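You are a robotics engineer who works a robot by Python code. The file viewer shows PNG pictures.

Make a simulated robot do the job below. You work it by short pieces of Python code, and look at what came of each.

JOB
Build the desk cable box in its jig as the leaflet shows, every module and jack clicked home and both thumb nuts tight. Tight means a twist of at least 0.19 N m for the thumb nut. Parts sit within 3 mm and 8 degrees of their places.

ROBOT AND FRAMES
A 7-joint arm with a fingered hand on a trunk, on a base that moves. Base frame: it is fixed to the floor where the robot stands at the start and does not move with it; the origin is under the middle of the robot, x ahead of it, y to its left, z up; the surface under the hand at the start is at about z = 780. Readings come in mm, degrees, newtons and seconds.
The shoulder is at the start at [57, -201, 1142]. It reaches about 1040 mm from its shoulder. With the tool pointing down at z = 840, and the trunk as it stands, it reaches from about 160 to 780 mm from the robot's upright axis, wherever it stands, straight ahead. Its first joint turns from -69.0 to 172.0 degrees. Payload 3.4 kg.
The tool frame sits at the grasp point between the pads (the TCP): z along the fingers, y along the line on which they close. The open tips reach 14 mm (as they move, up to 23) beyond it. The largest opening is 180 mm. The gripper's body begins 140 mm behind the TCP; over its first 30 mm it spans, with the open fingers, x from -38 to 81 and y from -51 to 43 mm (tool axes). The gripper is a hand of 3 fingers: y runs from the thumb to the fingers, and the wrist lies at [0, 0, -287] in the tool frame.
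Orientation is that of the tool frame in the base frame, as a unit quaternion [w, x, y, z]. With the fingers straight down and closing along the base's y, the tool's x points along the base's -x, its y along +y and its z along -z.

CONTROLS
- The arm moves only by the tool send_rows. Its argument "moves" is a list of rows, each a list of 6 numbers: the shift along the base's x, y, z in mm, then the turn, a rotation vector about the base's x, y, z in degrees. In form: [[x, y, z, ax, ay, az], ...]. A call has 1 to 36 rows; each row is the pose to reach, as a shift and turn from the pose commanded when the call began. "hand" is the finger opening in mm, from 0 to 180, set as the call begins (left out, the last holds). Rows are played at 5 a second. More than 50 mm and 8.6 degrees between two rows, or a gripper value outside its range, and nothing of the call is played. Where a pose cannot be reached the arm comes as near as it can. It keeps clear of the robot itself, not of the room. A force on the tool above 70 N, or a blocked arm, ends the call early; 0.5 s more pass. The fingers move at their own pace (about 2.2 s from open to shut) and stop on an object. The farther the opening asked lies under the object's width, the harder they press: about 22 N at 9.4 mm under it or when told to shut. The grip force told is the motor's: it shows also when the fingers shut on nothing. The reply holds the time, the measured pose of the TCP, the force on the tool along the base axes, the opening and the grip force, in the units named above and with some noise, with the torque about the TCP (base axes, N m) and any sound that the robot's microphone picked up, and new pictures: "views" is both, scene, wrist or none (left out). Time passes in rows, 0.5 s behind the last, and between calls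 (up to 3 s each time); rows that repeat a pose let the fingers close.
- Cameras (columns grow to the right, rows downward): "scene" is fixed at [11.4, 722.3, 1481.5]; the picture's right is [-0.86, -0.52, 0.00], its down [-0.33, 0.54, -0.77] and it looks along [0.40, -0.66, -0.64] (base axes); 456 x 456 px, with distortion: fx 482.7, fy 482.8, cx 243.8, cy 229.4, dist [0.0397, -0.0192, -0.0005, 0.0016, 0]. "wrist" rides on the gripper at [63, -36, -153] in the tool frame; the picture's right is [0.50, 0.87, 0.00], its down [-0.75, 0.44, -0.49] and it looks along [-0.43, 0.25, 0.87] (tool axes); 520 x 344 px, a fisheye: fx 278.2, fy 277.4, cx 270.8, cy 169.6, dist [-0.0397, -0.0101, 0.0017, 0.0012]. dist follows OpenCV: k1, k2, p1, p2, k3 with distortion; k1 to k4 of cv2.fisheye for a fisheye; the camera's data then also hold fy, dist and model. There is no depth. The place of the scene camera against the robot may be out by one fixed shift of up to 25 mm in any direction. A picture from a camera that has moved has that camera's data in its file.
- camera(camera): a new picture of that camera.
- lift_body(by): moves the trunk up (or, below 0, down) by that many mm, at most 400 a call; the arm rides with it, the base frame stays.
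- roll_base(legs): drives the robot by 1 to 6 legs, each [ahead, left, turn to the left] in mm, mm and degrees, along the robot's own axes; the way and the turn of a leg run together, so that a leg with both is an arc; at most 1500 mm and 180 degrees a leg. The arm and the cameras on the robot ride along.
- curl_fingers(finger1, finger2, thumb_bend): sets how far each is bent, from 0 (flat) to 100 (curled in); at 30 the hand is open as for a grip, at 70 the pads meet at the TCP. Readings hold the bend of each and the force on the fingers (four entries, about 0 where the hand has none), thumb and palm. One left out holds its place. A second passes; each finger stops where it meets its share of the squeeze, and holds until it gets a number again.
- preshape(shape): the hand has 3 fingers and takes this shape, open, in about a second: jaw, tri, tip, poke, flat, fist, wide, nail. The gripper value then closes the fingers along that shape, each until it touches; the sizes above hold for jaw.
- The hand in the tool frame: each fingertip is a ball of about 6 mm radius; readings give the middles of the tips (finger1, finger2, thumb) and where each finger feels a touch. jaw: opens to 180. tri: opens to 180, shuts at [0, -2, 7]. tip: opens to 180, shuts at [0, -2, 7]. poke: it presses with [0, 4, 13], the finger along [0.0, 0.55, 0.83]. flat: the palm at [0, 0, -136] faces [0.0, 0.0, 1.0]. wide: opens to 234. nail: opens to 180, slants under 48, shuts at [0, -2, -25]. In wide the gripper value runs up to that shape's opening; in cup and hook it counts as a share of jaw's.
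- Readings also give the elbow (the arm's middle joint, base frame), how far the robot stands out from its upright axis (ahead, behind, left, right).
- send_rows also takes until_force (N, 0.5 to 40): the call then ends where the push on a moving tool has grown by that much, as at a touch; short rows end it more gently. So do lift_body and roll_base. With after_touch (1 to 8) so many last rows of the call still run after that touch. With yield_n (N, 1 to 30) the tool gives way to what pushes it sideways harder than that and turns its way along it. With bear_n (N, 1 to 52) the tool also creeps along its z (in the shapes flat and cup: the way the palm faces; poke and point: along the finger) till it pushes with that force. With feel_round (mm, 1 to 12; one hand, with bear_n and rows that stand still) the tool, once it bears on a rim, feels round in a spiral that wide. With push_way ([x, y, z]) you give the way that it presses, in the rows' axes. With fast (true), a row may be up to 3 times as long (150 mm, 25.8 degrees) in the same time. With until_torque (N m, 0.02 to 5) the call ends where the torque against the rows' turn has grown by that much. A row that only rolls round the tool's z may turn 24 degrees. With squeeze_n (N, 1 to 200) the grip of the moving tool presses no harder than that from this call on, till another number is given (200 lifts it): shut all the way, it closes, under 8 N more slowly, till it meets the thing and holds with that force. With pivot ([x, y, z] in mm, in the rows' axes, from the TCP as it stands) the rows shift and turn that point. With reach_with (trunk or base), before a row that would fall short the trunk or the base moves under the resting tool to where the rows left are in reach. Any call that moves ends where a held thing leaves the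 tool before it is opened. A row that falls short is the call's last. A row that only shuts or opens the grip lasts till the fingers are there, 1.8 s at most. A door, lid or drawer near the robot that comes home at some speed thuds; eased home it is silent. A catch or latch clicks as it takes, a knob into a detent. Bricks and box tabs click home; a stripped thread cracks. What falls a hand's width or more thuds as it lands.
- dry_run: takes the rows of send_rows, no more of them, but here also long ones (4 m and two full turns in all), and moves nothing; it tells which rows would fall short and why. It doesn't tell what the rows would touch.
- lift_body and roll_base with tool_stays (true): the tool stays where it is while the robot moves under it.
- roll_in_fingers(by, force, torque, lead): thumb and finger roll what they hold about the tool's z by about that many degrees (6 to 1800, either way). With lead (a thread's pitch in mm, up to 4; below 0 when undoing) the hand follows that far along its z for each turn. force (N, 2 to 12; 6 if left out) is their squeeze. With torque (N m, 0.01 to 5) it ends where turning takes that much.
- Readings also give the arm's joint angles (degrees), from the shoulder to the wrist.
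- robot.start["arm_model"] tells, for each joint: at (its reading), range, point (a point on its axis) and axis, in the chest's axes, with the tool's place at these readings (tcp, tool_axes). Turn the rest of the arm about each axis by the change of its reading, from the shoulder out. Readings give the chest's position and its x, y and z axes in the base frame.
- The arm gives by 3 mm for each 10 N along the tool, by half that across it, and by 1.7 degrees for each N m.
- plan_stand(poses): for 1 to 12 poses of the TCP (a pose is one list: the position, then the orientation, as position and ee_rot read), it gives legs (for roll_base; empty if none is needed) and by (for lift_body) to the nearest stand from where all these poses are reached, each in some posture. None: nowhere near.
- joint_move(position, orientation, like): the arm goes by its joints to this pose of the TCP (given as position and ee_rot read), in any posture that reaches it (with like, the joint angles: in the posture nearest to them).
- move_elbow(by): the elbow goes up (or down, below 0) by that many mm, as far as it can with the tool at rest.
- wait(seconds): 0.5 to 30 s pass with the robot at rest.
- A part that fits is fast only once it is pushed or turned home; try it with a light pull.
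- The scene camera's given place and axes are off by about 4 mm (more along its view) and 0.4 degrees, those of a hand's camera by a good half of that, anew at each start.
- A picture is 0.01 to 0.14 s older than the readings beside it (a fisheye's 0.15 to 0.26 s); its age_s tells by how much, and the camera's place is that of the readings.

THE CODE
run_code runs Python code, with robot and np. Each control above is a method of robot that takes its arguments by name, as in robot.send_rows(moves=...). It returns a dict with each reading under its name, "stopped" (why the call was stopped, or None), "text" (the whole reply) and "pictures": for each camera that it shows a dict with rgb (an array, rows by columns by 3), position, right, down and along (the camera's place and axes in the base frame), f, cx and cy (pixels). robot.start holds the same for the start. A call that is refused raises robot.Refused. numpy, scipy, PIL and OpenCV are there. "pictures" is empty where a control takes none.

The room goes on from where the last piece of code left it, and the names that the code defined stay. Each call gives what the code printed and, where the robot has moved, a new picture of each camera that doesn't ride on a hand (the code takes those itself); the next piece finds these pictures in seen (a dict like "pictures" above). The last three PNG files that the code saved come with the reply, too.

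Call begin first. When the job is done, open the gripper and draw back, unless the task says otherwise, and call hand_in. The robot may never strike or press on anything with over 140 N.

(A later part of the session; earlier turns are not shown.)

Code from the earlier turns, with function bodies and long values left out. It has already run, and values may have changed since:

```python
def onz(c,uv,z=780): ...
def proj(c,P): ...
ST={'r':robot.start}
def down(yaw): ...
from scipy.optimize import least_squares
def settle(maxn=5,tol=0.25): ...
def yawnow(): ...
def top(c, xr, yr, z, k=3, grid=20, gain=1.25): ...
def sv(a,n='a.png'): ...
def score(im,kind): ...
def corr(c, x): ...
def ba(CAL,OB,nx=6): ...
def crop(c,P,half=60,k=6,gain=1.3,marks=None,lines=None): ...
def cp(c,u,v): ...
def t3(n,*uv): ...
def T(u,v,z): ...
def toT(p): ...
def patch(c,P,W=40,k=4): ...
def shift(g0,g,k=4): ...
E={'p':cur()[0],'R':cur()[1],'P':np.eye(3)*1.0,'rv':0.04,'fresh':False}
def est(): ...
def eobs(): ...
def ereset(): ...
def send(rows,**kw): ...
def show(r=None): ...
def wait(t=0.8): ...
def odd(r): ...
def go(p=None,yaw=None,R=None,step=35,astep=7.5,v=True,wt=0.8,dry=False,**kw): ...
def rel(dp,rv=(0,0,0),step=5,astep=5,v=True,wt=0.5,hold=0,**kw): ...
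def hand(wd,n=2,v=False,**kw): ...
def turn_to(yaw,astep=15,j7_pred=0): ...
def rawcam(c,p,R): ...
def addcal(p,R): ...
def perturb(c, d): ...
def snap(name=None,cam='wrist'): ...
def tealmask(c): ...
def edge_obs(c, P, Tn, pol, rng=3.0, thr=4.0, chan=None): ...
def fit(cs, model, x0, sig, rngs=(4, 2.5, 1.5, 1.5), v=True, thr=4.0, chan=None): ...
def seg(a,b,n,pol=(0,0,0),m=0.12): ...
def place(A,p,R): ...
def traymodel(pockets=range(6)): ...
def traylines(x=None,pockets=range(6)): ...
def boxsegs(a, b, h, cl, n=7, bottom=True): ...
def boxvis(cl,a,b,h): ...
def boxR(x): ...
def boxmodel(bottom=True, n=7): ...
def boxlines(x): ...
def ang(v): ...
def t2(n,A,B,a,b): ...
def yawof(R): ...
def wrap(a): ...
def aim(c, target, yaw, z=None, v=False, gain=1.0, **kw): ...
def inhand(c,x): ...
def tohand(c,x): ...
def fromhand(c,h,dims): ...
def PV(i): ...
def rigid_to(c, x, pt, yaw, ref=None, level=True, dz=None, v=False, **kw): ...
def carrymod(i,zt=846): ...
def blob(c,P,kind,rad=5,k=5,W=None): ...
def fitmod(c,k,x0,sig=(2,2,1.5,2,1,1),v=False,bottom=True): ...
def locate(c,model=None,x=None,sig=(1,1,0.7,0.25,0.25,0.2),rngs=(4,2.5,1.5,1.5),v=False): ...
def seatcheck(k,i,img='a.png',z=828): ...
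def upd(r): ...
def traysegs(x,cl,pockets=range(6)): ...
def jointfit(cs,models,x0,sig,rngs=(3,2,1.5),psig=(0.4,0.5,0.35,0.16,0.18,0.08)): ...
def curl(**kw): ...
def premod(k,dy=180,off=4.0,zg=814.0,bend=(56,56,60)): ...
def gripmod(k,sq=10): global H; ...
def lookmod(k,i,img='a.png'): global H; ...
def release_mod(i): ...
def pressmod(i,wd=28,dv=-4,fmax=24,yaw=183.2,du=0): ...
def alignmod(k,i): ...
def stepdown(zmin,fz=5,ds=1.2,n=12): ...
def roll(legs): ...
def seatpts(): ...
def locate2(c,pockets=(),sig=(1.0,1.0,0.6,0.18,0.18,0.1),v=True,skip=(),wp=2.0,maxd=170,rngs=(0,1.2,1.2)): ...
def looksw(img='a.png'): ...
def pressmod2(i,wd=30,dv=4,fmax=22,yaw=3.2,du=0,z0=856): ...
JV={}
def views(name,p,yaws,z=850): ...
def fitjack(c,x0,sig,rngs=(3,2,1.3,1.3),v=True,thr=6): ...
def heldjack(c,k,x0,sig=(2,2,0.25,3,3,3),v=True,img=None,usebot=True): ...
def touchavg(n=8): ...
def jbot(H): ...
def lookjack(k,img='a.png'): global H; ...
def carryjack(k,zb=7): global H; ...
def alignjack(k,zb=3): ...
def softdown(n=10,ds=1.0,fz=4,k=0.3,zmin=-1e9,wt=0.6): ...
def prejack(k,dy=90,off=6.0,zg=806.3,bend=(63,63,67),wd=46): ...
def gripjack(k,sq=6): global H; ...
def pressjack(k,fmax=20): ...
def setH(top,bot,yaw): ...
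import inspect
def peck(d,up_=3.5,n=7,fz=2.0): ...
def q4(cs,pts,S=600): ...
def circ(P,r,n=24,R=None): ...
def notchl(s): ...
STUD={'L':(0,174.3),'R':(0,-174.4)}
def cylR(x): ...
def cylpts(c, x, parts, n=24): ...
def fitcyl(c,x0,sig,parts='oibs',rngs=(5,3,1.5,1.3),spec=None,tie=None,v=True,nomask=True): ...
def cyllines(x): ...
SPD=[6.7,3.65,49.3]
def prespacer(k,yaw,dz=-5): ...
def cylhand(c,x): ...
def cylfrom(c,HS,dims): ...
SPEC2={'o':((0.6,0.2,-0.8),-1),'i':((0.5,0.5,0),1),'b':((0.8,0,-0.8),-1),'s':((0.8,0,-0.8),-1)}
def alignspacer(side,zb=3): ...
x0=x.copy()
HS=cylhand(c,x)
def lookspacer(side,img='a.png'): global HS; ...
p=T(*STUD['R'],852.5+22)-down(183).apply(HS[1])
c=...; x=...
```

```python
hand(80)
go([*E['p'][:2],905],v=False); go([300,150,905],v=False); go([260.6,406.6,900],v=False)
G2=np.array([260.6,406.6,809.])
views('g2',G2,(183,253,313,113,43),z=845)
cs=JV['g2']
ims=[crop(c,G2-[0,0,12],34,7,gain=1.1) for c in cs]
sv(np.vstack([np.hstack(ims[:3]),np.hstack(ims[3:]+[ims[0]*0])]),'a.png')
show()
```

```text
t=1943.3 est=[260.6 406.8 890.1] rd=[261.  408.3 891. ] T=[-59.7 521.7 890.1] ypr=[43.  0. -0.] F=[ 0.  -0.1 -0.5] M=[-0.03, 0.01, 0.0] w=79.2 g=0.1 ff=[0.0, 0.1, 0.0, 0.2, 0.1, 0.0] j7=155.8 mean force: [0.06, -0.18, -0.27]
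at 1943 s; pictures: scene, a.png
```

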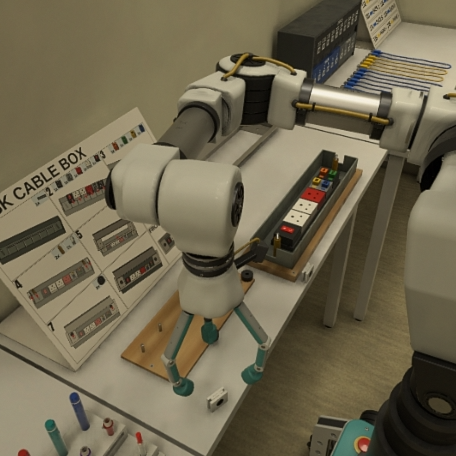

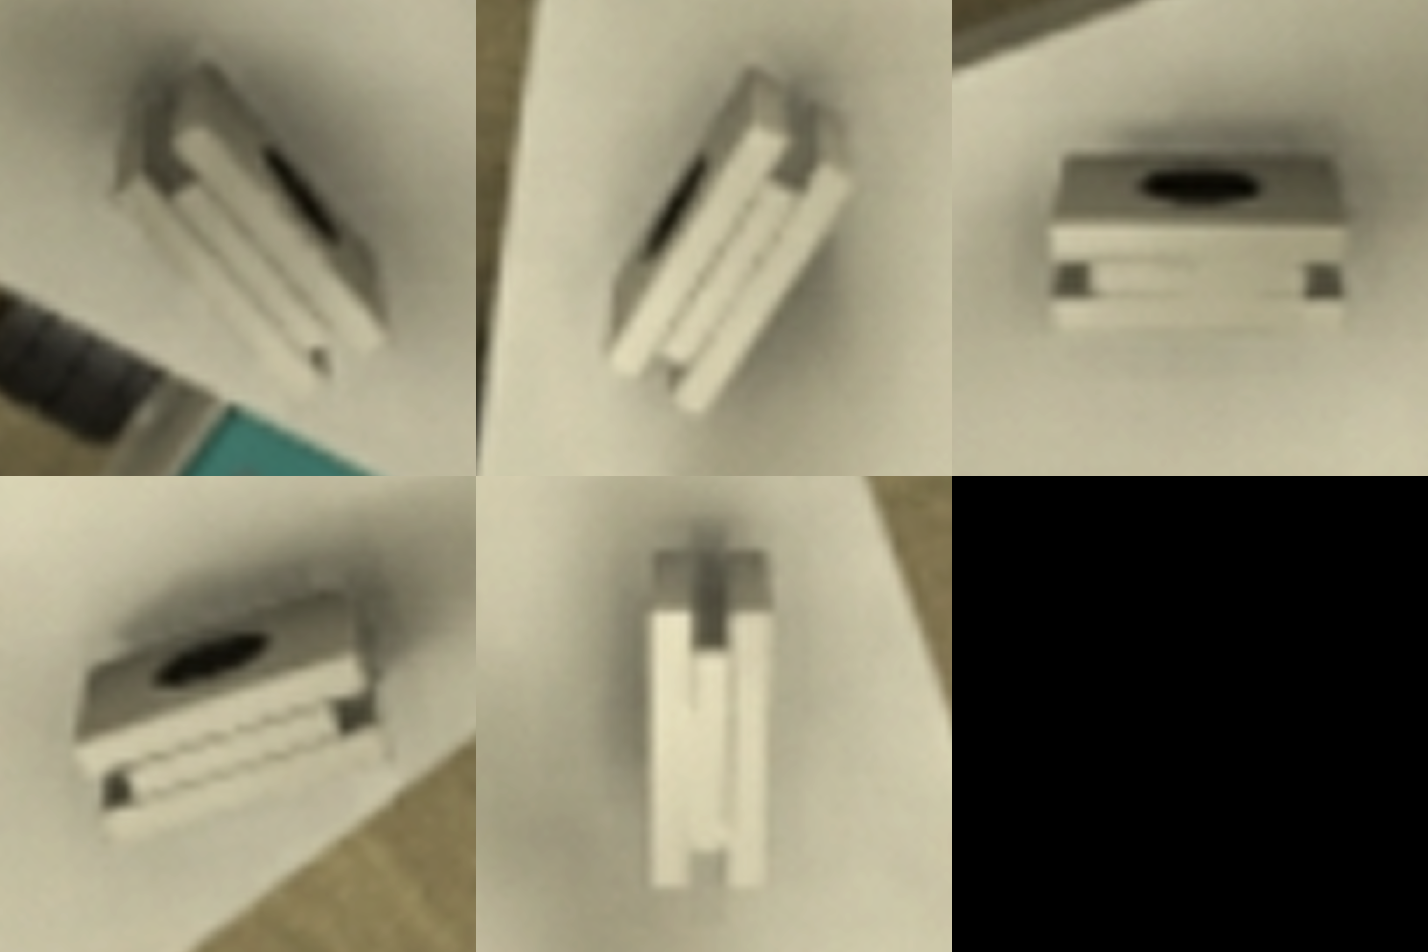

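```python
S_=476
def pk(i,u,v): return cp(cs[i],u%S_,v%S_)
for zt in (805,807,809):
    print('zt',zt)
    for i,tp,bt in ((2,[(1050,226),(1348,228),(1343,328),(1053,325)],[(1064,157),(1334,159)]),(4,[(651,611),(773,611),(768,888),(652,888)],[(655,551),(768,551)])):
        P=np.array([onz(*pk(i,*q),z=zt) for q in tp]); B=np.array([onz(*pk(i,*q),z=781.5) for q in bt])
        print(i,'centre',P.mean(0),'sides',[round(np.linalg.norm(P[j]-P[(j+1)%4]),1).item() for j in range(4)],'bot-top',(B-P[:2])[:,:2].round(1).tolist(),'ang',np.degrees(np.arctan2(*((P[1]-P[0]+P[2]-P[3]) if i==2 else (P[2]-P[1]+P[3]-P[0]))[1::-1])))
zt=807
print('groove',np.linalg.norm(onz(*pk(4,693,630),z=zt)-onz(*pk(4,728,630),z=zt)),'neck',np.linalg.norm(onz(*pk(4,710,652),z=zt)-onz(*pk(4,710,850),z=zt)),np.linalg.norm(onz(*pk(2,1089,280),z=zt)-onz(*pk(2,1307,280),z=zt)))
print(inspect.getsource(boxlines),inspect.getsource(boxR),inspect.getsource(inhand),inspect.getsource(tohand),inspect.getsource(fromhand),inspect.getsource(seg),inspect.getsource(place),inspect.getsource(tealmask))
```

```text
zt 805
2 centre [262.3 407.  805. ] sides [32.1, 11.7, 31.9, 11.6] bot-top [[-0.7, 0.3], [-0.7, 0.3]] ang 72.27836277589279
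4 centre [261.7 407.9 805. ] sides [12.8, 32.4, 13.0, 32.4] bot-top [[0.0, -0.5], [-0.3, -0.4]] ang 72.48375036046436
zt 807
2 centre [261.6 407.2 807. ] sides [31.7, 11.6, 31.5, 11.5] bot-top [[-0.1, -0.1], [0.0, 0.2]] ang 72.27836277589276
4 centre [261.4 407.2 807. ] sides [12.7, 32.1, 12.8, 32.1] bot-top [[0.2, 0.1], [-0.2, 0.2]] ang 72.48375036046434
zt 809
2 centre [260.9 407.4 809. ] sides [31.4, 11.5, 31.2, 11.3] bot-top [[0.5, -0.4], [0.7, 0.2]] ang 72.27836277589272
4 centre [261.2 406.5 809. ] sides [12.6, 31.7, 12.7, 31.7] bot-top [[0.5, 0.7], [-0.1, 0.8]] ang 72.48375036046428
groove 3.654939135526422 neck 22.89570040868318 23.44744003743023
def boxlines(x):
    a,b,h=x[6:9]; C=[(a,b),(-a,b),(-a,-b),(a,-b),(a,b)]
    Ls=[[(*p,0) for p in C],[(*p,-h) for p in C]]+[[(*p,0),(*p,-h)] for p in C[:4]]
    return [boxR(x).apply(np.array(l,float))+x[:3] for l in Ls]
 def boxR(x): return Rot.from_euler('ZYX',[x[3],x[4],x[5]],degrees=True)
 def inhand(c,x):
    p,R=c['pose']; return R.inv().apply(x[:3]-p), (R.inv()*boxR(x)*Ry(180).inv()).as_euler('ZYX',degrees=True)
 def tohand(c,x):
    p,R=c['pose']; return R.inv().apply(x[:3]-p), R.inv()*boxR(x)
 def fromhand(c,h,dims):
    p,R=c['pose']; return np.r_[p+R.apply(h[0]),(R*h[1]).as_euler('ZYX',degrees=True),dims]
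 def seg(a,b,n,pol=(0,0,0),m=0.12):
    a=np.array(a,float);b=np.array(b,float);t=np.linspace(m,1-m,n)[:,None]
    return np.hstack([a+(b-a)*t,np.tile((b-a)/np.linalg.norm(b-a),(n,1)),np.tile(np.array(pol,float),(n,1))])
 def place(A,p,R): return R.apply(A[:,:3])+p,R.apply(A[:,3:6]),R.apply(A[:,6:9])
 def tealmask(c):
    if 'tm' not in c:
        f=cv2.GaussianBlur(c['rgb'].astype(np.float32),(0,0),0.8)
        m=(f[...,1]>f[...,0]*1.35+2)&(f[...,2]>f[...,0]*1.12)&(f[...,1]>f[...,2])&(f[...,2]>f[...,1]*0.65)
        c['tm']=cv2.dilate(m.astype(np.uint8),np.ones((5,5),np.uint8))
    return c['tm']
at 1943 s; pictures: none, as the robot has not moved
```

```python
GD=[16,6.1,25.5,1.85,11.6,7.0,12.5]  # a,b,h,groove half,neck half,disc r,disc depth
def gmodel(x,sy,bottom=True):
    a,b,h,g,n,rd,zd=x[6:13]; A=[seg((-a,sy*b,0),(a,sy*b,0),10,(0,-sy,0),0.06),seg((-a,-sy*b,0),(a,-sy*b,0),6,(0,sy,0),0.06)]
    if bottom: A.append(seg((-a,sy*b,-h),(a,sy*b,-h),8,(0,0,0),0.06))
    for s in (-1,1):
        A+=[seg((s*a,sy*b,0),(s*a,sy*b,-h),5,(0,0,0),0.2),seg((s*n,-g,0),(s*n,g,0),2,(-s,0,0),0.4)]
        for t in (-1,1): A+=[seg((s*n,t*g,0),(s*a,t*g,0),2,(0,t,0),0.35),seg((s*a,t*g,0),(s*a,t*b,0),2,(-s,0,0),0.4)]
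    an=np.linspace(0,2*np.pi,16,endpoint=False); d=np.stack([np.cos(an),0*an,np.sin(an)],1); t=np.stack([-np.sin(an),0*an,np.cos(an)],1)
    A.append(np.hstack([d*rd+[0,sy*b,-zd],t,d])); return np.vstack(A)
def glines(x):
    a,b,h,g,n,rd,zd=x[6:13]; o=[(a,b),(-a,b),(-a,g),(-n,g),(-n,-g),(-a,-g),(-a,-b),(a,-b),(a,-g),(n,-g),(n,g),(a,g),(a,b)]
    Ls=[[(*p,0) for p in o],[(*p,-h) for p in o]]+[[(s*a,t*b,0),(s*a,t*b,-h)] for s in (-1,1) for t in (-1,1)]
    return [boxR(x).apply(np.array(l,float))+x[:3] for l in Ls]
def fitg(c,x0,sig,rngs=(5,3,2,1.3,1.3),tie=None,v=True,bottom=True):
    x=np.array(x0,float); x0=x.copy(); sig=np.r_[sig,np.zeros(13-len(sig))]; fr=sig>0
    sy=np.sign(boxR(x).inv().apply(c['position']-x[:3])[1])
    def full(z):
        y=x0.copy(); y[fr]=z
        if tie is not None: y[8]=y[2]-tie
        return y
    for rg in rngs:
        ob=edge_obs(c,*place(gmodel(x,sy,bottom),x[:3],boxR(x)),rng=rg,thr=4)
        def f(z):
            y=full(z); e=np.sum((proj(c,place(gmodel(y,sy,bottom),y[:3],boxR(y))[0])-ob[0])*ob[1],1)[ob[2]]; s_=max(0.4,rg/3)
            return np.r_[0.6*(z-x0[fr])/sig[fr],np.sign(e)*s_*np.sqrt(np.log1p((e/s_)**2))]
        o=least_squares(f,x[fr]); x=full(o.x)
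    if v: print('g',np.round(x,2).tolist(),'n',ob[2].sum(),'res',np.round(np.abs(o.fun[fr.sum():]).mean(),2))
    return x
xs=[fitg(c,np.r_[261.5,407.2,807,72.4,0,0,GD],(3,3,1.5,3,0,0,.5,.5,0,.3,.5,1,2),tie=781.5) for c in cs[:4]]
ims=[crop(c,G2-[0,0,12],34,7,gain=1.1,lines=glines(x)) for c,x in zip(cs,xs)]
sv(np.vstack([np.hstack(ims[:2]),np.hstack(ims[2:])]),'a.png')
xs1=[fitg(c,np.r_[262,79,807,90,0,0,GD],(4,4,0.05,6,0,0),rngs=(7,5,3,2,1.3)) for c in JV['endL']]
ims=[crop(c,[262,79,797],34,7,gain=1.0,lines=glines(x)+[[[276.6,106,801],[301,-335,801]]]) for c,x in zip(JV['endL'],xs1)]
sv(np.vstack([np.hstack(ims[:2]),np.hstack(ims[2:])]),'b.png')
```

```text
g [262.17, 406.13, 806.91, 72.33, 0.0, 0.0, 15.65, 6.12, 25.41, 2.08, 11.56, 7.01, 13.46] n 63 res 0.27
g [261.56, 406.75, 806.83, 72.11, 0.0, 0.0, 15.96, 6.37, 25.33, 2.06, 11.59, 7.54, 14.03] n 68 res 0.22
g [261.38, 407.25, 807.95, 72.26, 0.0, 0.0, 15.76, 5.97, 26.45, 1.91, 11.6, 6.48, 13.67] n 68 res 0.18
g [261.39, 407.27, 807.77, 72.1, 0.0, 0.0, 15.88, 6.27, 26.27, 1.97, 11.75, 6.71, 13.46] n 66 res 0.17
g [259.61, 80.26, 807.0, 91.65, 0.0, 0.0, 16.0, 6.1, 25.5, 1.85, 11.6, 7.0, 12.5] n 52 res 0.21
g [261.68, 79.6, 807.0, 90.83, 0.0, 0.0, 16.0, 6.1, 25.5, 1.85, 11.6, 7.0, 12.5] n 66 res 0.3
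g [260.15, 80.46, 807.0, 91.64, 0.0, 0.0, 16.0, 6.1, 25.5, 1.85, 11.6, 7.0, 12.5] n 65 res 0.25
g [259.71, 80.36, 807.0, 92.66, 0.0, 0.0, 16.0, 6.1, 25.5, 1.85, 11.6, 7.0, 12.5] n 68 res 0.3
at 1943 s; pictures: a.png, b.png
```

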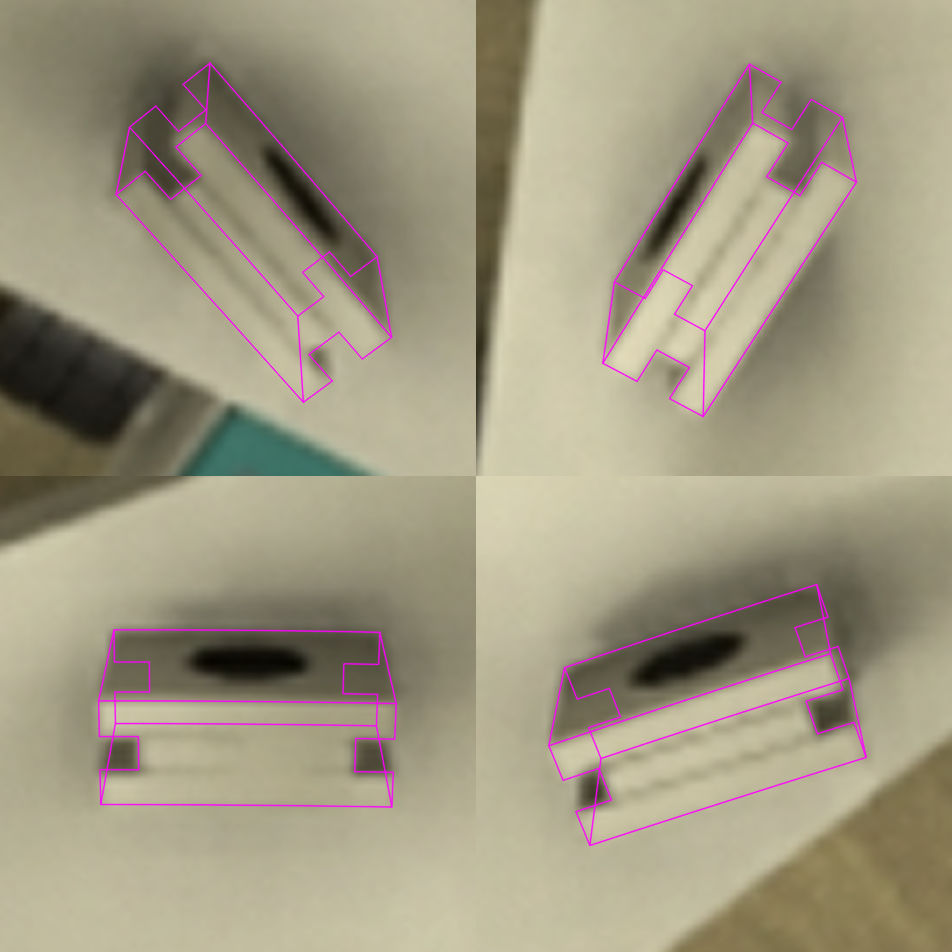

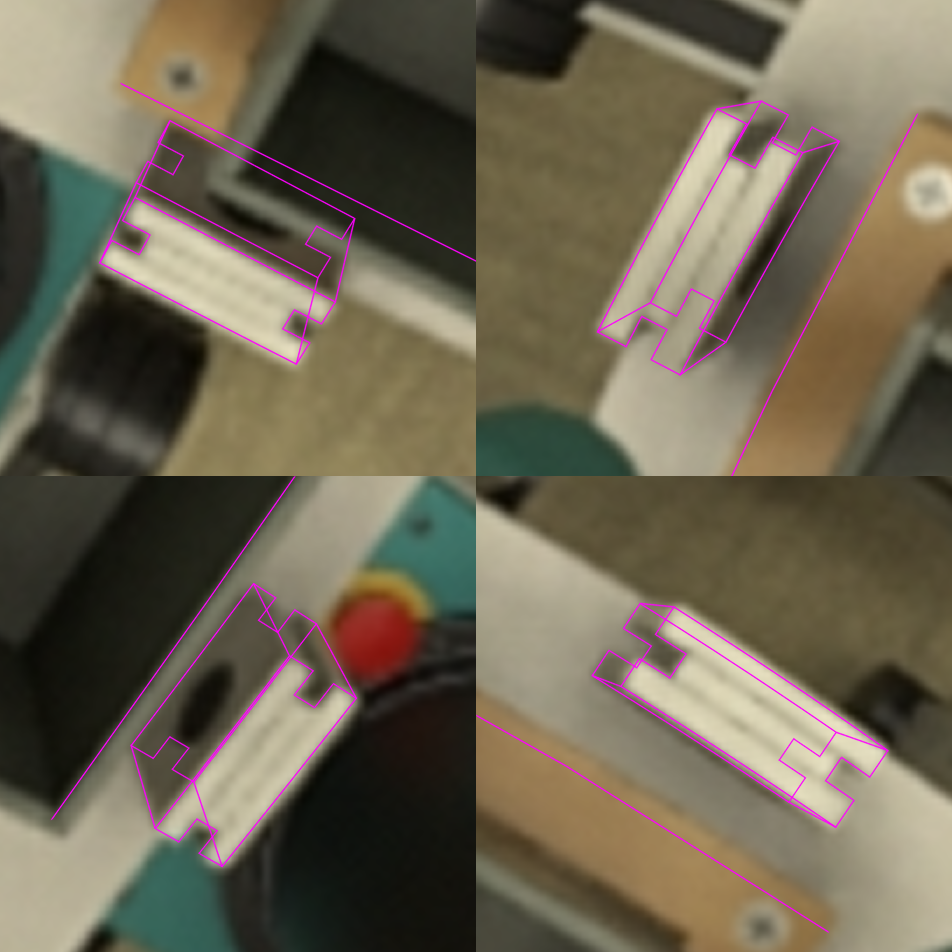

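```python
GD=[15.85,6.15,25.8,2.0,11.6,6.9,13.6]
GR={'2':np.r_[261.6,406.9,807.3,72.2,0,0,GD],'1':np.r_[260.2,80.2,807.3,91.7,0,0,GD]}
def pregrom(k,dy=90,off=-19.5,zg=808.8):
    m=GR[k]; yaw=m[3]+dy
    tgt=m[:3]-down(yaw).apply([0,off,0]); go([*tgt[:2],890],v=False,wt=0.8); turn_to(yaw); go([*tgt[:2],890],yaw,v=False)
    hand(70,n=1,squeeze_n=6); wait(0.5); curl(finger1=69,finger2=69,thumb_bend=52); wait(1.0); print(np.mean([wait(0.5)['fingertips'] for i in range(4)],0),ST['r']['finger forces'])
    go([*tgt[:2],832],yaw,v=False,until_force=3,step=10,wt=1.2)
    for it in range(3):
        c=snap(); x0=GR[k].copy(); x0[2]=807.3; x=fitg(c,x0,(3,3,0.08,2,0,0),rngs=(6,4,2,1.3)); GR[k]=x
        yaw=x[3]+dy; tgt=x[:3]-down(yaw).apply([0,off,0]); print('pose',c['pose'][0],'target',tgt,'inhand',inhand(c,x))
        if it==0:
            sv(crop(c,x[:3]-[0,0,8],70,6,lines=glines(x),gain=1.1),'a.png')
            aim(c,tgt,yaw,wt=0.5); rel([0,0,zg-E['p'][2]],step=2,until_force=1.5,wt=1.0,v=False)
        elif np.linalg.norm((tgt-c['pose'][0])[:2])>0.8: aim(c,tgt,yaw,wt=0.8,gain=0.8)
        else: break
    sv(np.hstack([crop(c,x[:3]-[0,0,8],50,7,gain=1.1),crop(c,x[:3]-[0,0,8],50,7,lines=glines(x),gain=1.1)]),'b.png')
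    return c
c=pregrom('2'); show()
```

```text
[[  6.9   5.7   7.3]
 [ -7.2   4.3   6.6]
 [ -0.3 -46.6   7.1]] [0.0, 0.1, 0.0, 0.1, 0.0, 0.0]
g [261.27, 407.81, 807.3, 71.72, 0.0, 0.0, 15.85, 6.15, 25.8, 2.0, 11.6, 6.9, 13.6] n 62 res 0.21
pose [256.9 388.5 833.2] target [255.2 389.3 807.3] inhand (array([ -1.9, -19.7,  25.9]), array([90.3,  0. , -0.1]))
g [261.32, 405.85, 807.31, 72.26, 0.0, 0.0, 15.85, 6.15, 25.8, 2.0, 11.6, 6.9, 13.6] n 68 res 0.24
pose [254.  387.4 809.9] target [255.4 387.3 807.3] inhand (array([  1.3, -19.8,   2.6]), array([89.9,  0.1, -0.1]))
g [260.44, 406.86, 807.31, 72.43, 0.0, 0.0, 15.85, 6.15, 25.8, 2.0, 11.6, 6.9, 13.6] n 70 res 0.25
pose [255.3 388.4 811.3] target [254.6 388.3 807.3] inhand (array([ -0.8, -19.2,   4. ]), array([89.7,  0.2, -0.2]))
t=1965.2 est=[255.  388.6 808.9] rd=[254.5 387.4 809. ] T=[-66.3 503.8 808.9] ypr=[162.1   0.1  -0. ] F=[1.  0.7 0.4] M=[-0.01, -0.01, -0.01] w=37.2 g=0.1 ff=[0.0, 0.0, 0.0, 0.0, 0.0, 0.0] j7=38.6 mean force: [-0.11, 0.15, -0.1]
at 1965 s; pictures: scene, a.png, b.png
```

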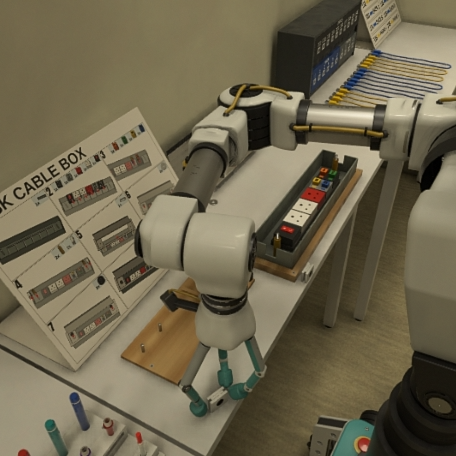

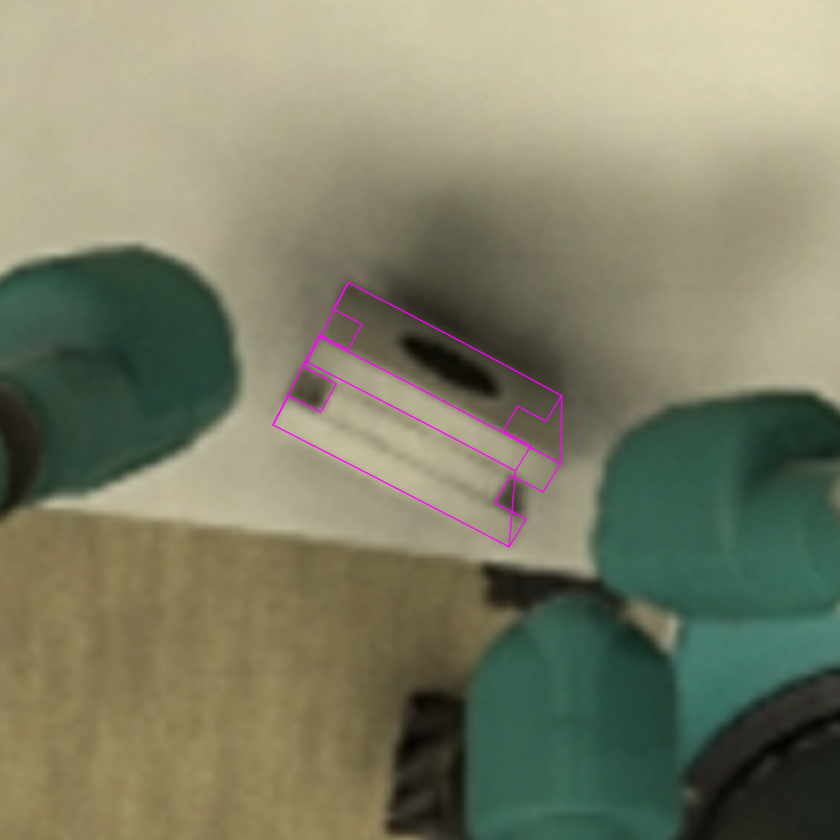

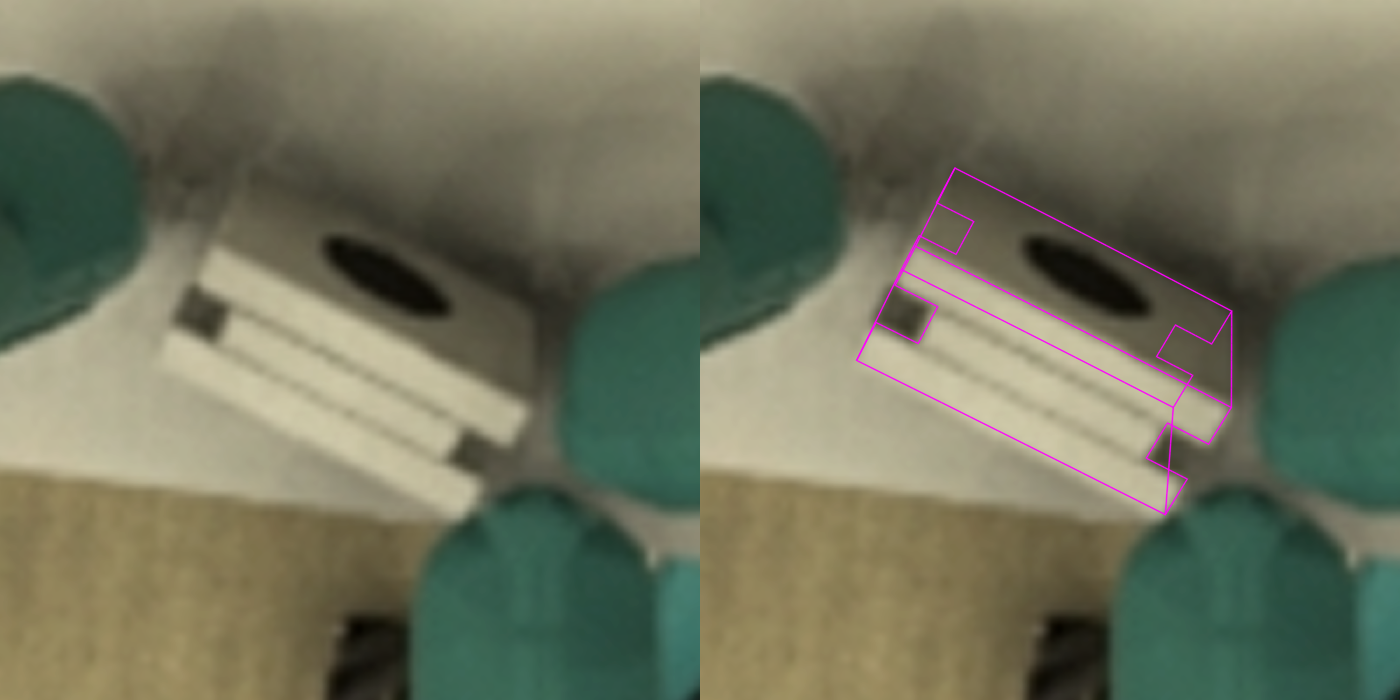

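```python
rel(down(162).apply([0,-1.0,0])+[0,0,-1.5],v=False,wt=0.8)
for b in (54,56,58,62):
    curl(thumb_bend=b); r=wait(0.6); print(b,r['fingertips'],r['finger forces'],r.get('touch'),r['mean force'])
c=snap(); x=fitg(c,GR['2'],(3,3,0.1,2,1,1)); print(inhand(c,x))
sv(np.hstack([crop(c,x[:3]-[0,0,8],50,7,gain=1.1),crop(c,x[:3]-[0,0,8],50,7,lines=glines(x),gain=1.1)]),'b.png')
```

```text
54 [[6.9, 5.7, 7.3], [-7.2, 4.3, 6.6], [0.2, -42.3, 7.9]] [0.0, 0.0, 0.0, 0.0, 0.0, 0.0] None [-0.04, 0.12, -0.59]
56 [[6.4, 5.8, 7.1], [-6.9, 4.3, 7.0], [0.5, -38.7, 7.4]] [0.1, 0.1, 0.0, 0.1, 1.1, 0.1] [None, None, [-0.3, -35.3, 3.2]] [-0.15, -0.12, 0.34]
58 [[8.8, 4.2, 6.8], [-7.1, 5.6, 8.6], [0.3, -37.3, 5.2]] [0.0, 0.1, 0.0, 0.1, 0.9, 0.1] [None, None, [-0.2, -32.9, 3.1]] [0.17, -0.12, 0.3]
62 [[8.8, 4.2, 6.8], [-6.8, 4.6, 7.3], [-0.2, -32.7, 7.9]] [0.0, 1.4, 0.1, 0.1, 1.9, 0.0] [None, [-5.5, -0.8, 7.9], [-0.2, -29.9, 5.7]] [-0.21, -0.08, 0.77]
g [258.32, 406.09, 807.31, 70.59, 0.1, 0.02, 15.85, 6.15, 25.8, 2.0, 11.6, 6.9, 13.6] n 19 res 0.34
(array([ -2.5, -16.5,   0.7]), array([91.5,  0.1, -0.2]))
at 1975 s; pictures: scene, b.png
```

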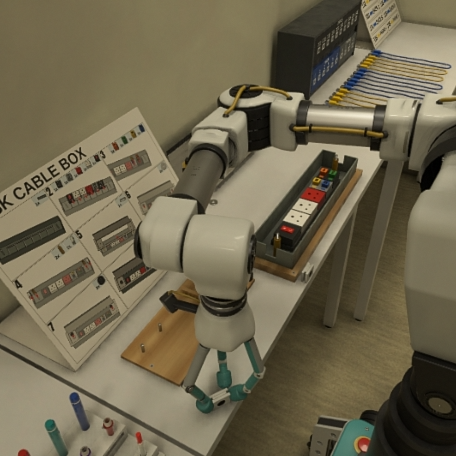

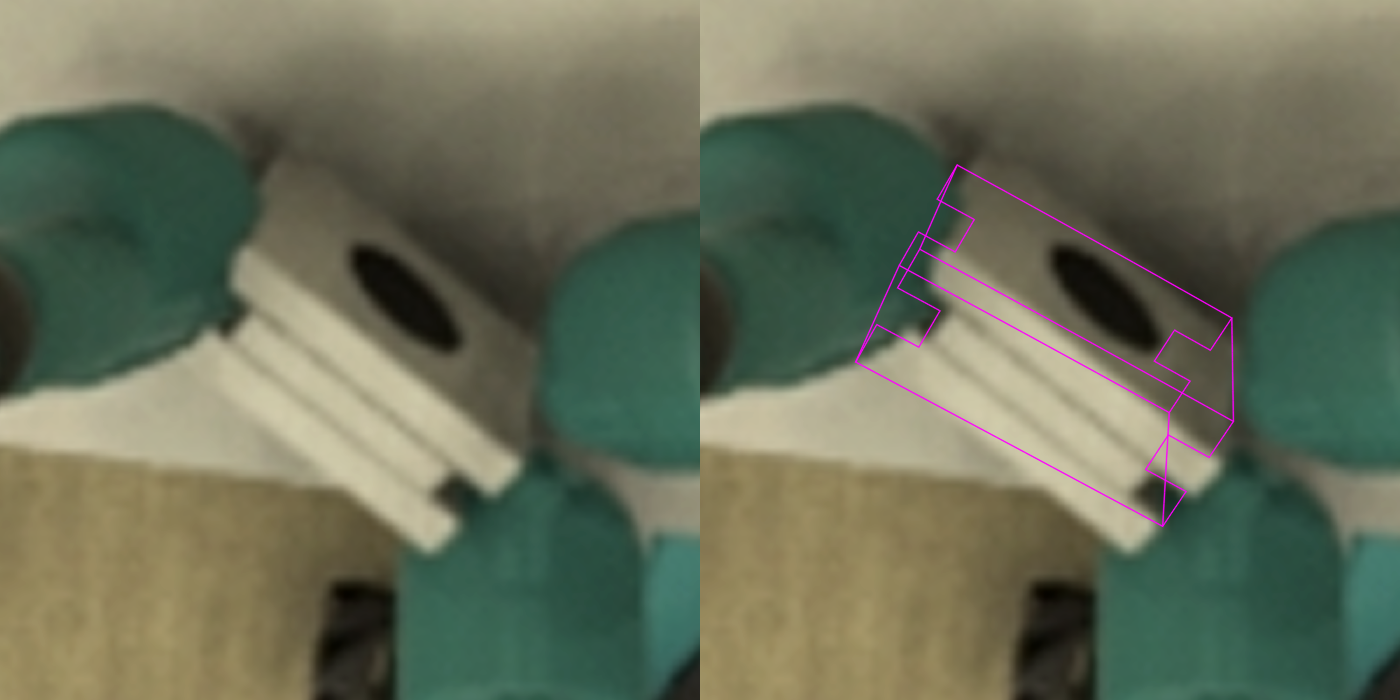

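```python
for b in (58,56,52):
    curl(thumb_bend=b); r=wait(0.6); print(b,r['fingertips'],r['finger forces'],r.get('touch'),r['mean force'])
curl(finger1=64,finger2=64); wait(0.6)
rel([0,0,28],step=3,v=False,wt=0.8); hand(70); wait(0.8)
c=snap(); x0=GR['2'].copy(); x0[3]-=10; x0[:2]+=[-3.5,-2]; x=fitg(c,x0,(4,4,0.1,6,0,0),rngs=(8,6,4,2,1.3)); print(inhand(c,x))
sv(np.hstack([crop(c,x[:3]-[0,0,8],50,7,gain=1.1),crop(c,x[:3]-[0,0,8],50,7,lines=glines(x),gain=1.1)]),'b.png')
```

```text
58 [[8.8, 4.2, 6.8], [-7.8, 5.4, 6.9], [0.3, -35.8, 7.7]] [0.1, 0.5, 0.0, 0.0, 0.5, 0.1] [None, [-6.3, -1.1, 7.0], [-0.7, -31.8, 8.3]] [0.19, 0.29, 0.15]
56 [[8.8, 4.2, 6.8], [-6.7, 3.9, 6.9], [0.3, -35.8, 7.7]] [0.1, 0.8, 0.1, 0.0, 0.8, 0.0] [None, [-8.0, -0.2, 7.2], [-1.2, -33.5, 8.4]] [0.13, -0.03, 0.18]
52 [[8.8, 4.2, 6.8], [-7.7, 4.6, 6.5], [0.0, -47.1, 8.6]] [0.1, 0.0, 0.1, 0.1, 0.0, 0.0] None [-0.13, -0.13, -0.11]
g [257.54, 407.42, 807.31, 57.51, 0.0, 0.0, 15.85, 6.15, 25.8, 2.0, 11.6, 6.9, 13.6] n 61 res 0.25
(array([ -3.5, -17.9,  28.4]), array([104.6,   0.2,  -0.1]))
at 1986 s; pictures: scene, b.png
```

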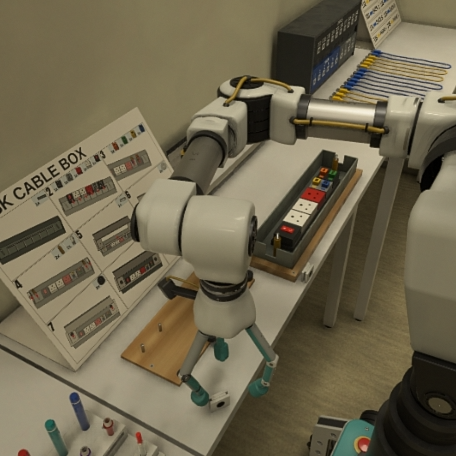

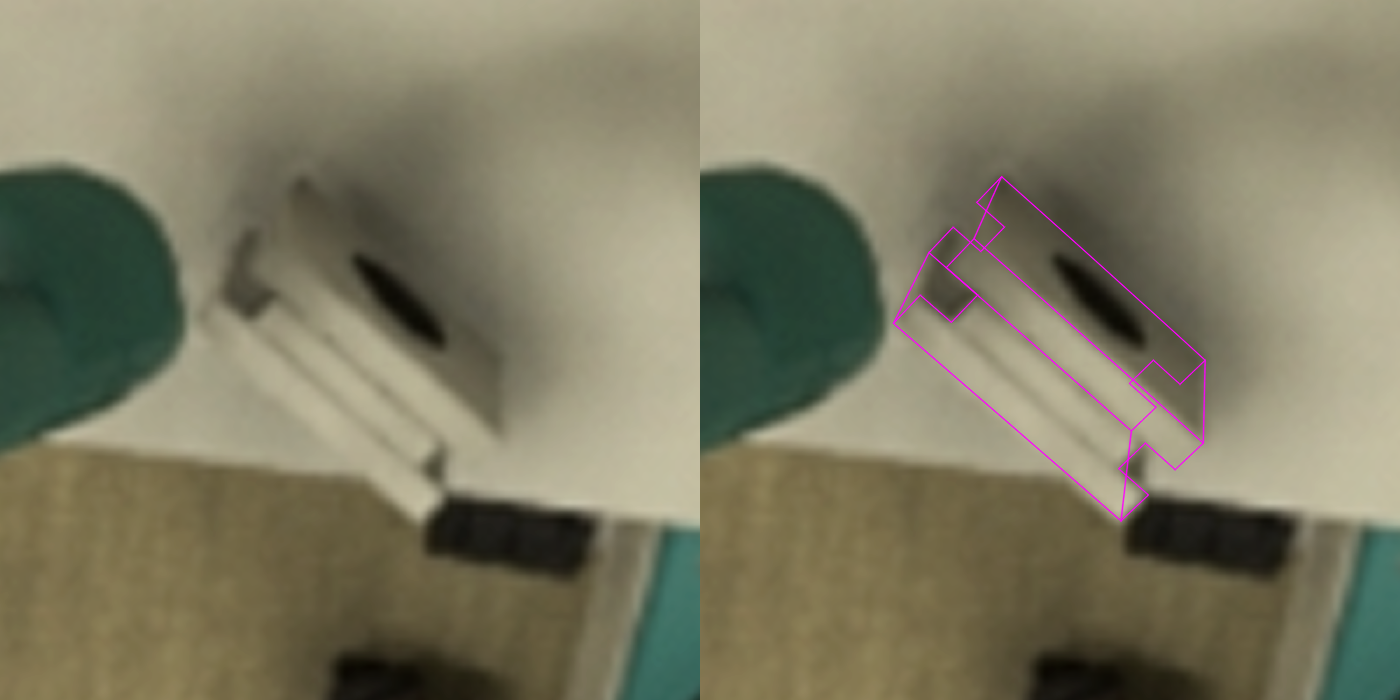

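```python
GR['2']=x
def pregrom(k,dy=180,off=-7.0,zg=807.8,bend=(65,65,61)):
    m=GR[k]; yaw=m[3]+dy
    if E['p'][2]<850: go([*E['p'][:2],855],v=False)
    tgt=m[:3]-down(yaw).apply([0,off,0]); go([*tgt[:2],E['p'][2]],v=False,wt=0.8); turn_to(yaw); go([*tgt[:2],855],yaw,v=False)
    hand(50,n=1,squeeze_n=6); wait(0.5); curl(finger1=bend[0],finger2=bend[1],thumb_bend=bend[2]); wait(1.0); print(np.mean([wait(0.5)['fingertips'] for i in range(4)],0),ST['r']['finger forces'])
    go([*tgt[:2],829],yaw,v=False,until_force=3,step=10,wt=1.2)
    for it in range(3):
        c=snap(); x0=GR[k].copy(); x0[2]=807.3; x=fitg(c,x0,(3,3,0.08,2,0,0),rngs=(6,4,2,1.3)); GR[k]=x
        yaw=x[3]+dy; tgt=x[:3]-down(yaw).apply([0,off,0]); print('pose',c['pose'][0],'target',tgt,'inhand',inhand(c,x))
        if it==0:
            sv(crop(c,x[:3]-[0,0,8],70,6,lines=glines(x),gain=1.1),'a.png')
            aim(c,tgt,yaw,wt=0.5); rel([0,0,zg-E['p'][2]],step=2,until_force=1.5,wt=1.0,v=False)
        elif np.linalg.norm((tgt-c['pose'][0])[:2])>0.8: aim(c,tgt,yaw,wt=0.8,gain=0.8)
        else: break
    sv(np.hstack([crop(c,x[:3]-[0,0,8],50,7,gain=1.1),crop(c,x[:3]-[0,0,8],50,7,lines=glines(x),gain=1.1)]),'b.png')
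    return c
c=pregrom('2',off=-7.5); show()
```

```text
[[ 14.7   9.    7.5]
 [-16.1   8.4   6.6]
 [  0.6 -27.3   7.3]] [0.1, 0.0, 0.0, 0.0, 0.0, 0.0]
g [258.44, 408.82, 807.3, 57.31, 0.0, 0.0, 15.85, 6.15, 25.8, 2.0, 11.6, 6.9, 13.6] n 63 res 0.31
pose [264.  403.6 829.1] target [264.8 404.8 807.3] inhand (array([ 1.4, -7.3, 21.9]), array([-179.8,    0. ,    0.4]))
g [258.05, 407.17, 807.31, 56.52, 0.0, 0.0, 15.85, 6.15, 25.8, 2.0, 11.6, 6.9, 13.6] n 67 res 0.3
pose [265.3 405.1 808. ] target [264.3 403.  807.3] inhand (array([-2.2, -7.2,  0.8]), array([-179.2,   -0. ,    0.3]))
g [259.44, 407.4, 807.3, 57.1, 0.0, 0.0, 15.85, 6.15, 25.8, 2.0, 11.6, 6.9, 13.6] n 67 res 0.28
pose [266.8 403.  807.2] target [265.7 403.3 807.3] inhand (array([-0.3, -8.6, -0.1]), array([179.5,  -0.2,  -0.1]))
t=2009.4 est=[263.1 403.  807.7] rd=[264.1 402.4 806.6] T=[-57.5 517.8 807.7] ypr=[-122.9   -0.    -0. ] F=[ 0.8 -0.1  0.3] M=[0.0, 0.0, -0.03] w=23.9 g=0.0 ff=[0.1, 0.0, 0.0, 0.0, 0.0, 0.1] j7=-38.7 mean force: [-0.03, -0.15, -0.09]
at 2009 s; pictures: scene, a.png, b.png
```

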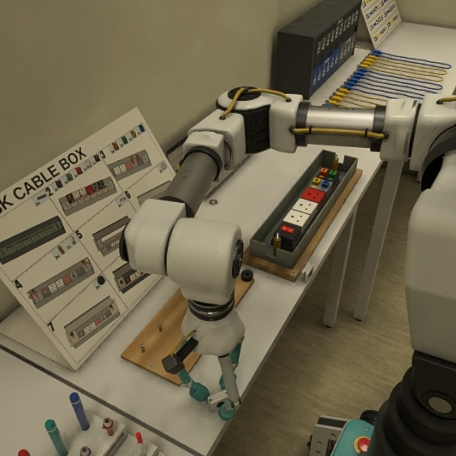

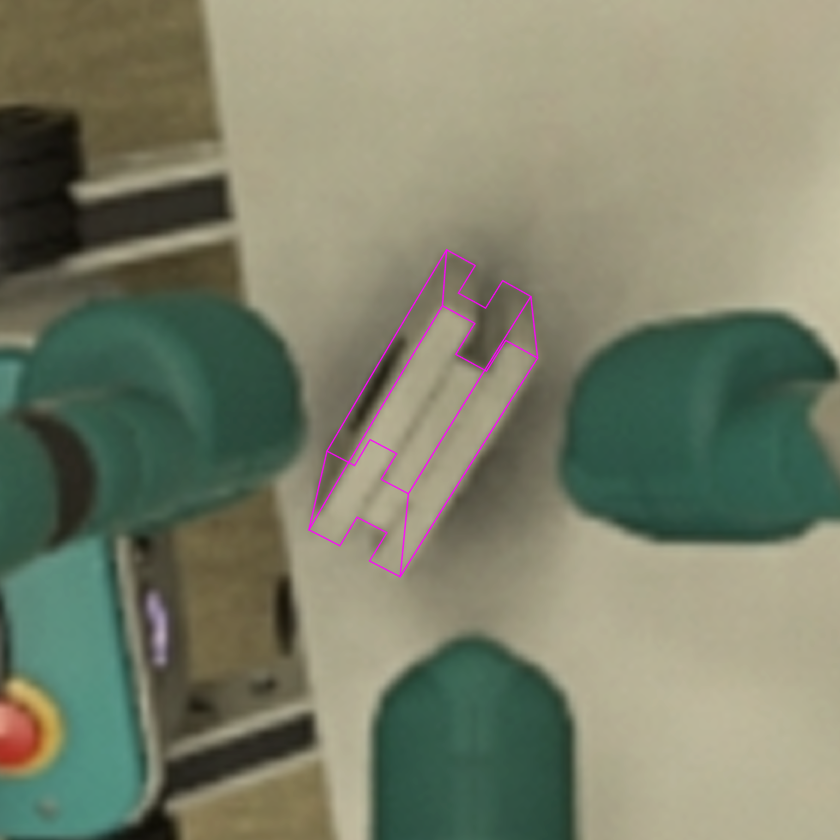

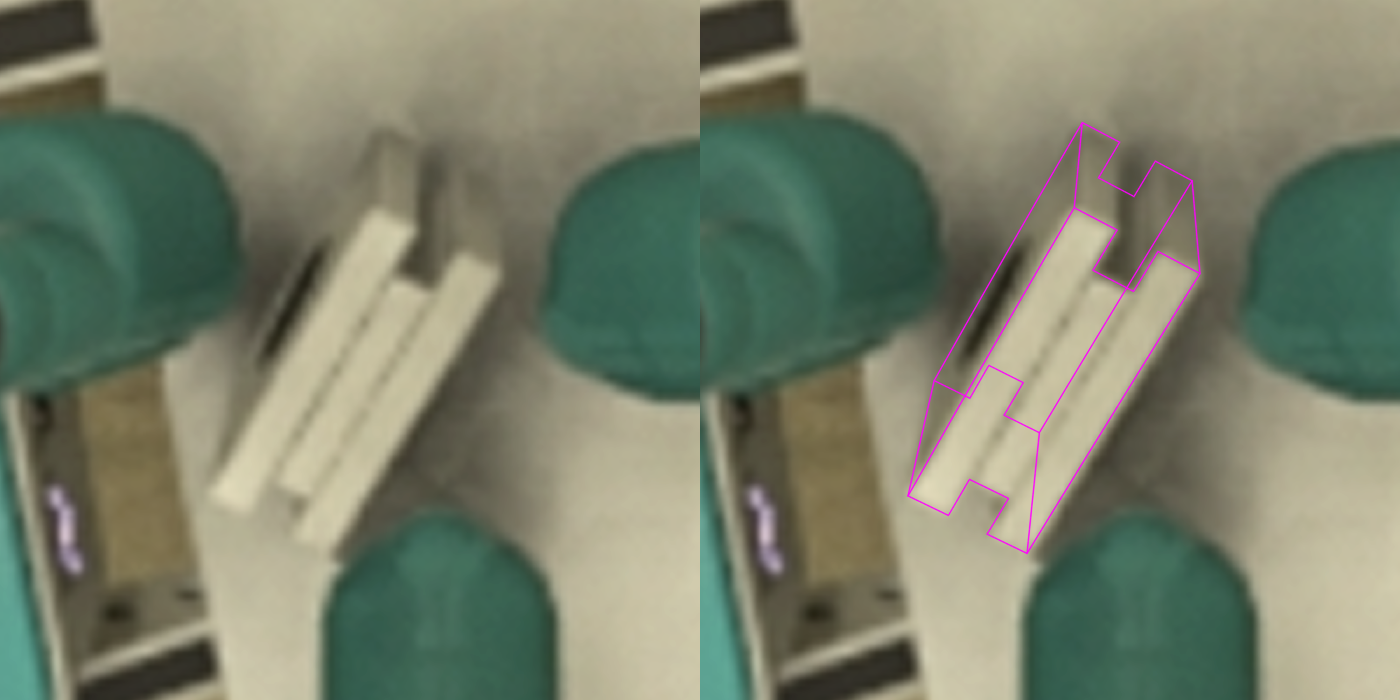

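```python
def ghand(c,x,img='b.png'):
    print('inhand',inhand(c,x),'bottom',c['pose'][1].inv().apply(x[:3]+boxR(x).apply([0,0,-x[8]])-c['pose'][0]))
    if img: sv(np.hstack([crop(c,x[:3]-[0,0,8],45,7,gain=1.1),crop(c,x[:3]-[0,0,8],45,7,lines=glines(x),gain=1.1)]),img)
curl(finger1=67,finger2=67,thumb_bend=63); r=wait(0.6); print(r['fingertips'],r['finger forces'],r.get('touch'))
c=snap(); x=fitg(c,GR['2'],(2,2,0.1,2,1,1)); ghand(c,x,'a.png')
curl(finger1=71,finger2=71,thumb_bend=70); r=wait(1.0); print(r['fingertips'],r['finger forces'],r.get('touch'),r['mean force'])
c=snap(); x=fitg(c,x,(2,2,0.1,3,2,5),rngs=(6,4,3,2,1.3)); ghand(c,x)
```

```text
[[12.2, 6.4, 7.0], [-12.4, 7.1, 7.8], [0.0, -22.2, 7.1]] [0.0, 0.0, 0.1, 0.0, 0.0, 0.0] None
g [256.72, 407.08, 807.31, 56.83, 0.46, 0.12, 15.85, 6.15, 25.8, 2.0, 11.6, 6.9, 13.6] n 61 res 0.29
inhand (array([ 0.3, -7.8,  0.2]), array([-179.8,    0.2,   -0. ])) bottom [ 0.2 -7.9 26. ]
[[5.1, 3.6, 5.2], [-5.3, 2.2, 7.0], [0.4, -18.8, 8.8]] [3.4, 3.7, 0.1, 0.0, 4.7, 0.0] [[3.2, -0.3, 7.2], [-3.8, 0.2, 6.9], [0.6, -14.0, 8.7]] [0.12, -0.14, 0.47]
g [256.76, 407.02, 807.32, 57.36, 0.94, -7.44, 15.85, 6.15, 25.8, 2.0, 11.6, 6.9, 13.6] n 43 res 0.21
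inhand (array([ 0.2, -7.8,  0.3]), array([179.7,   0.6,   7.5])) bottom [-0.1 -4.4 25.8]
at 2013 s; pictures: scene, a.png, b.png
```

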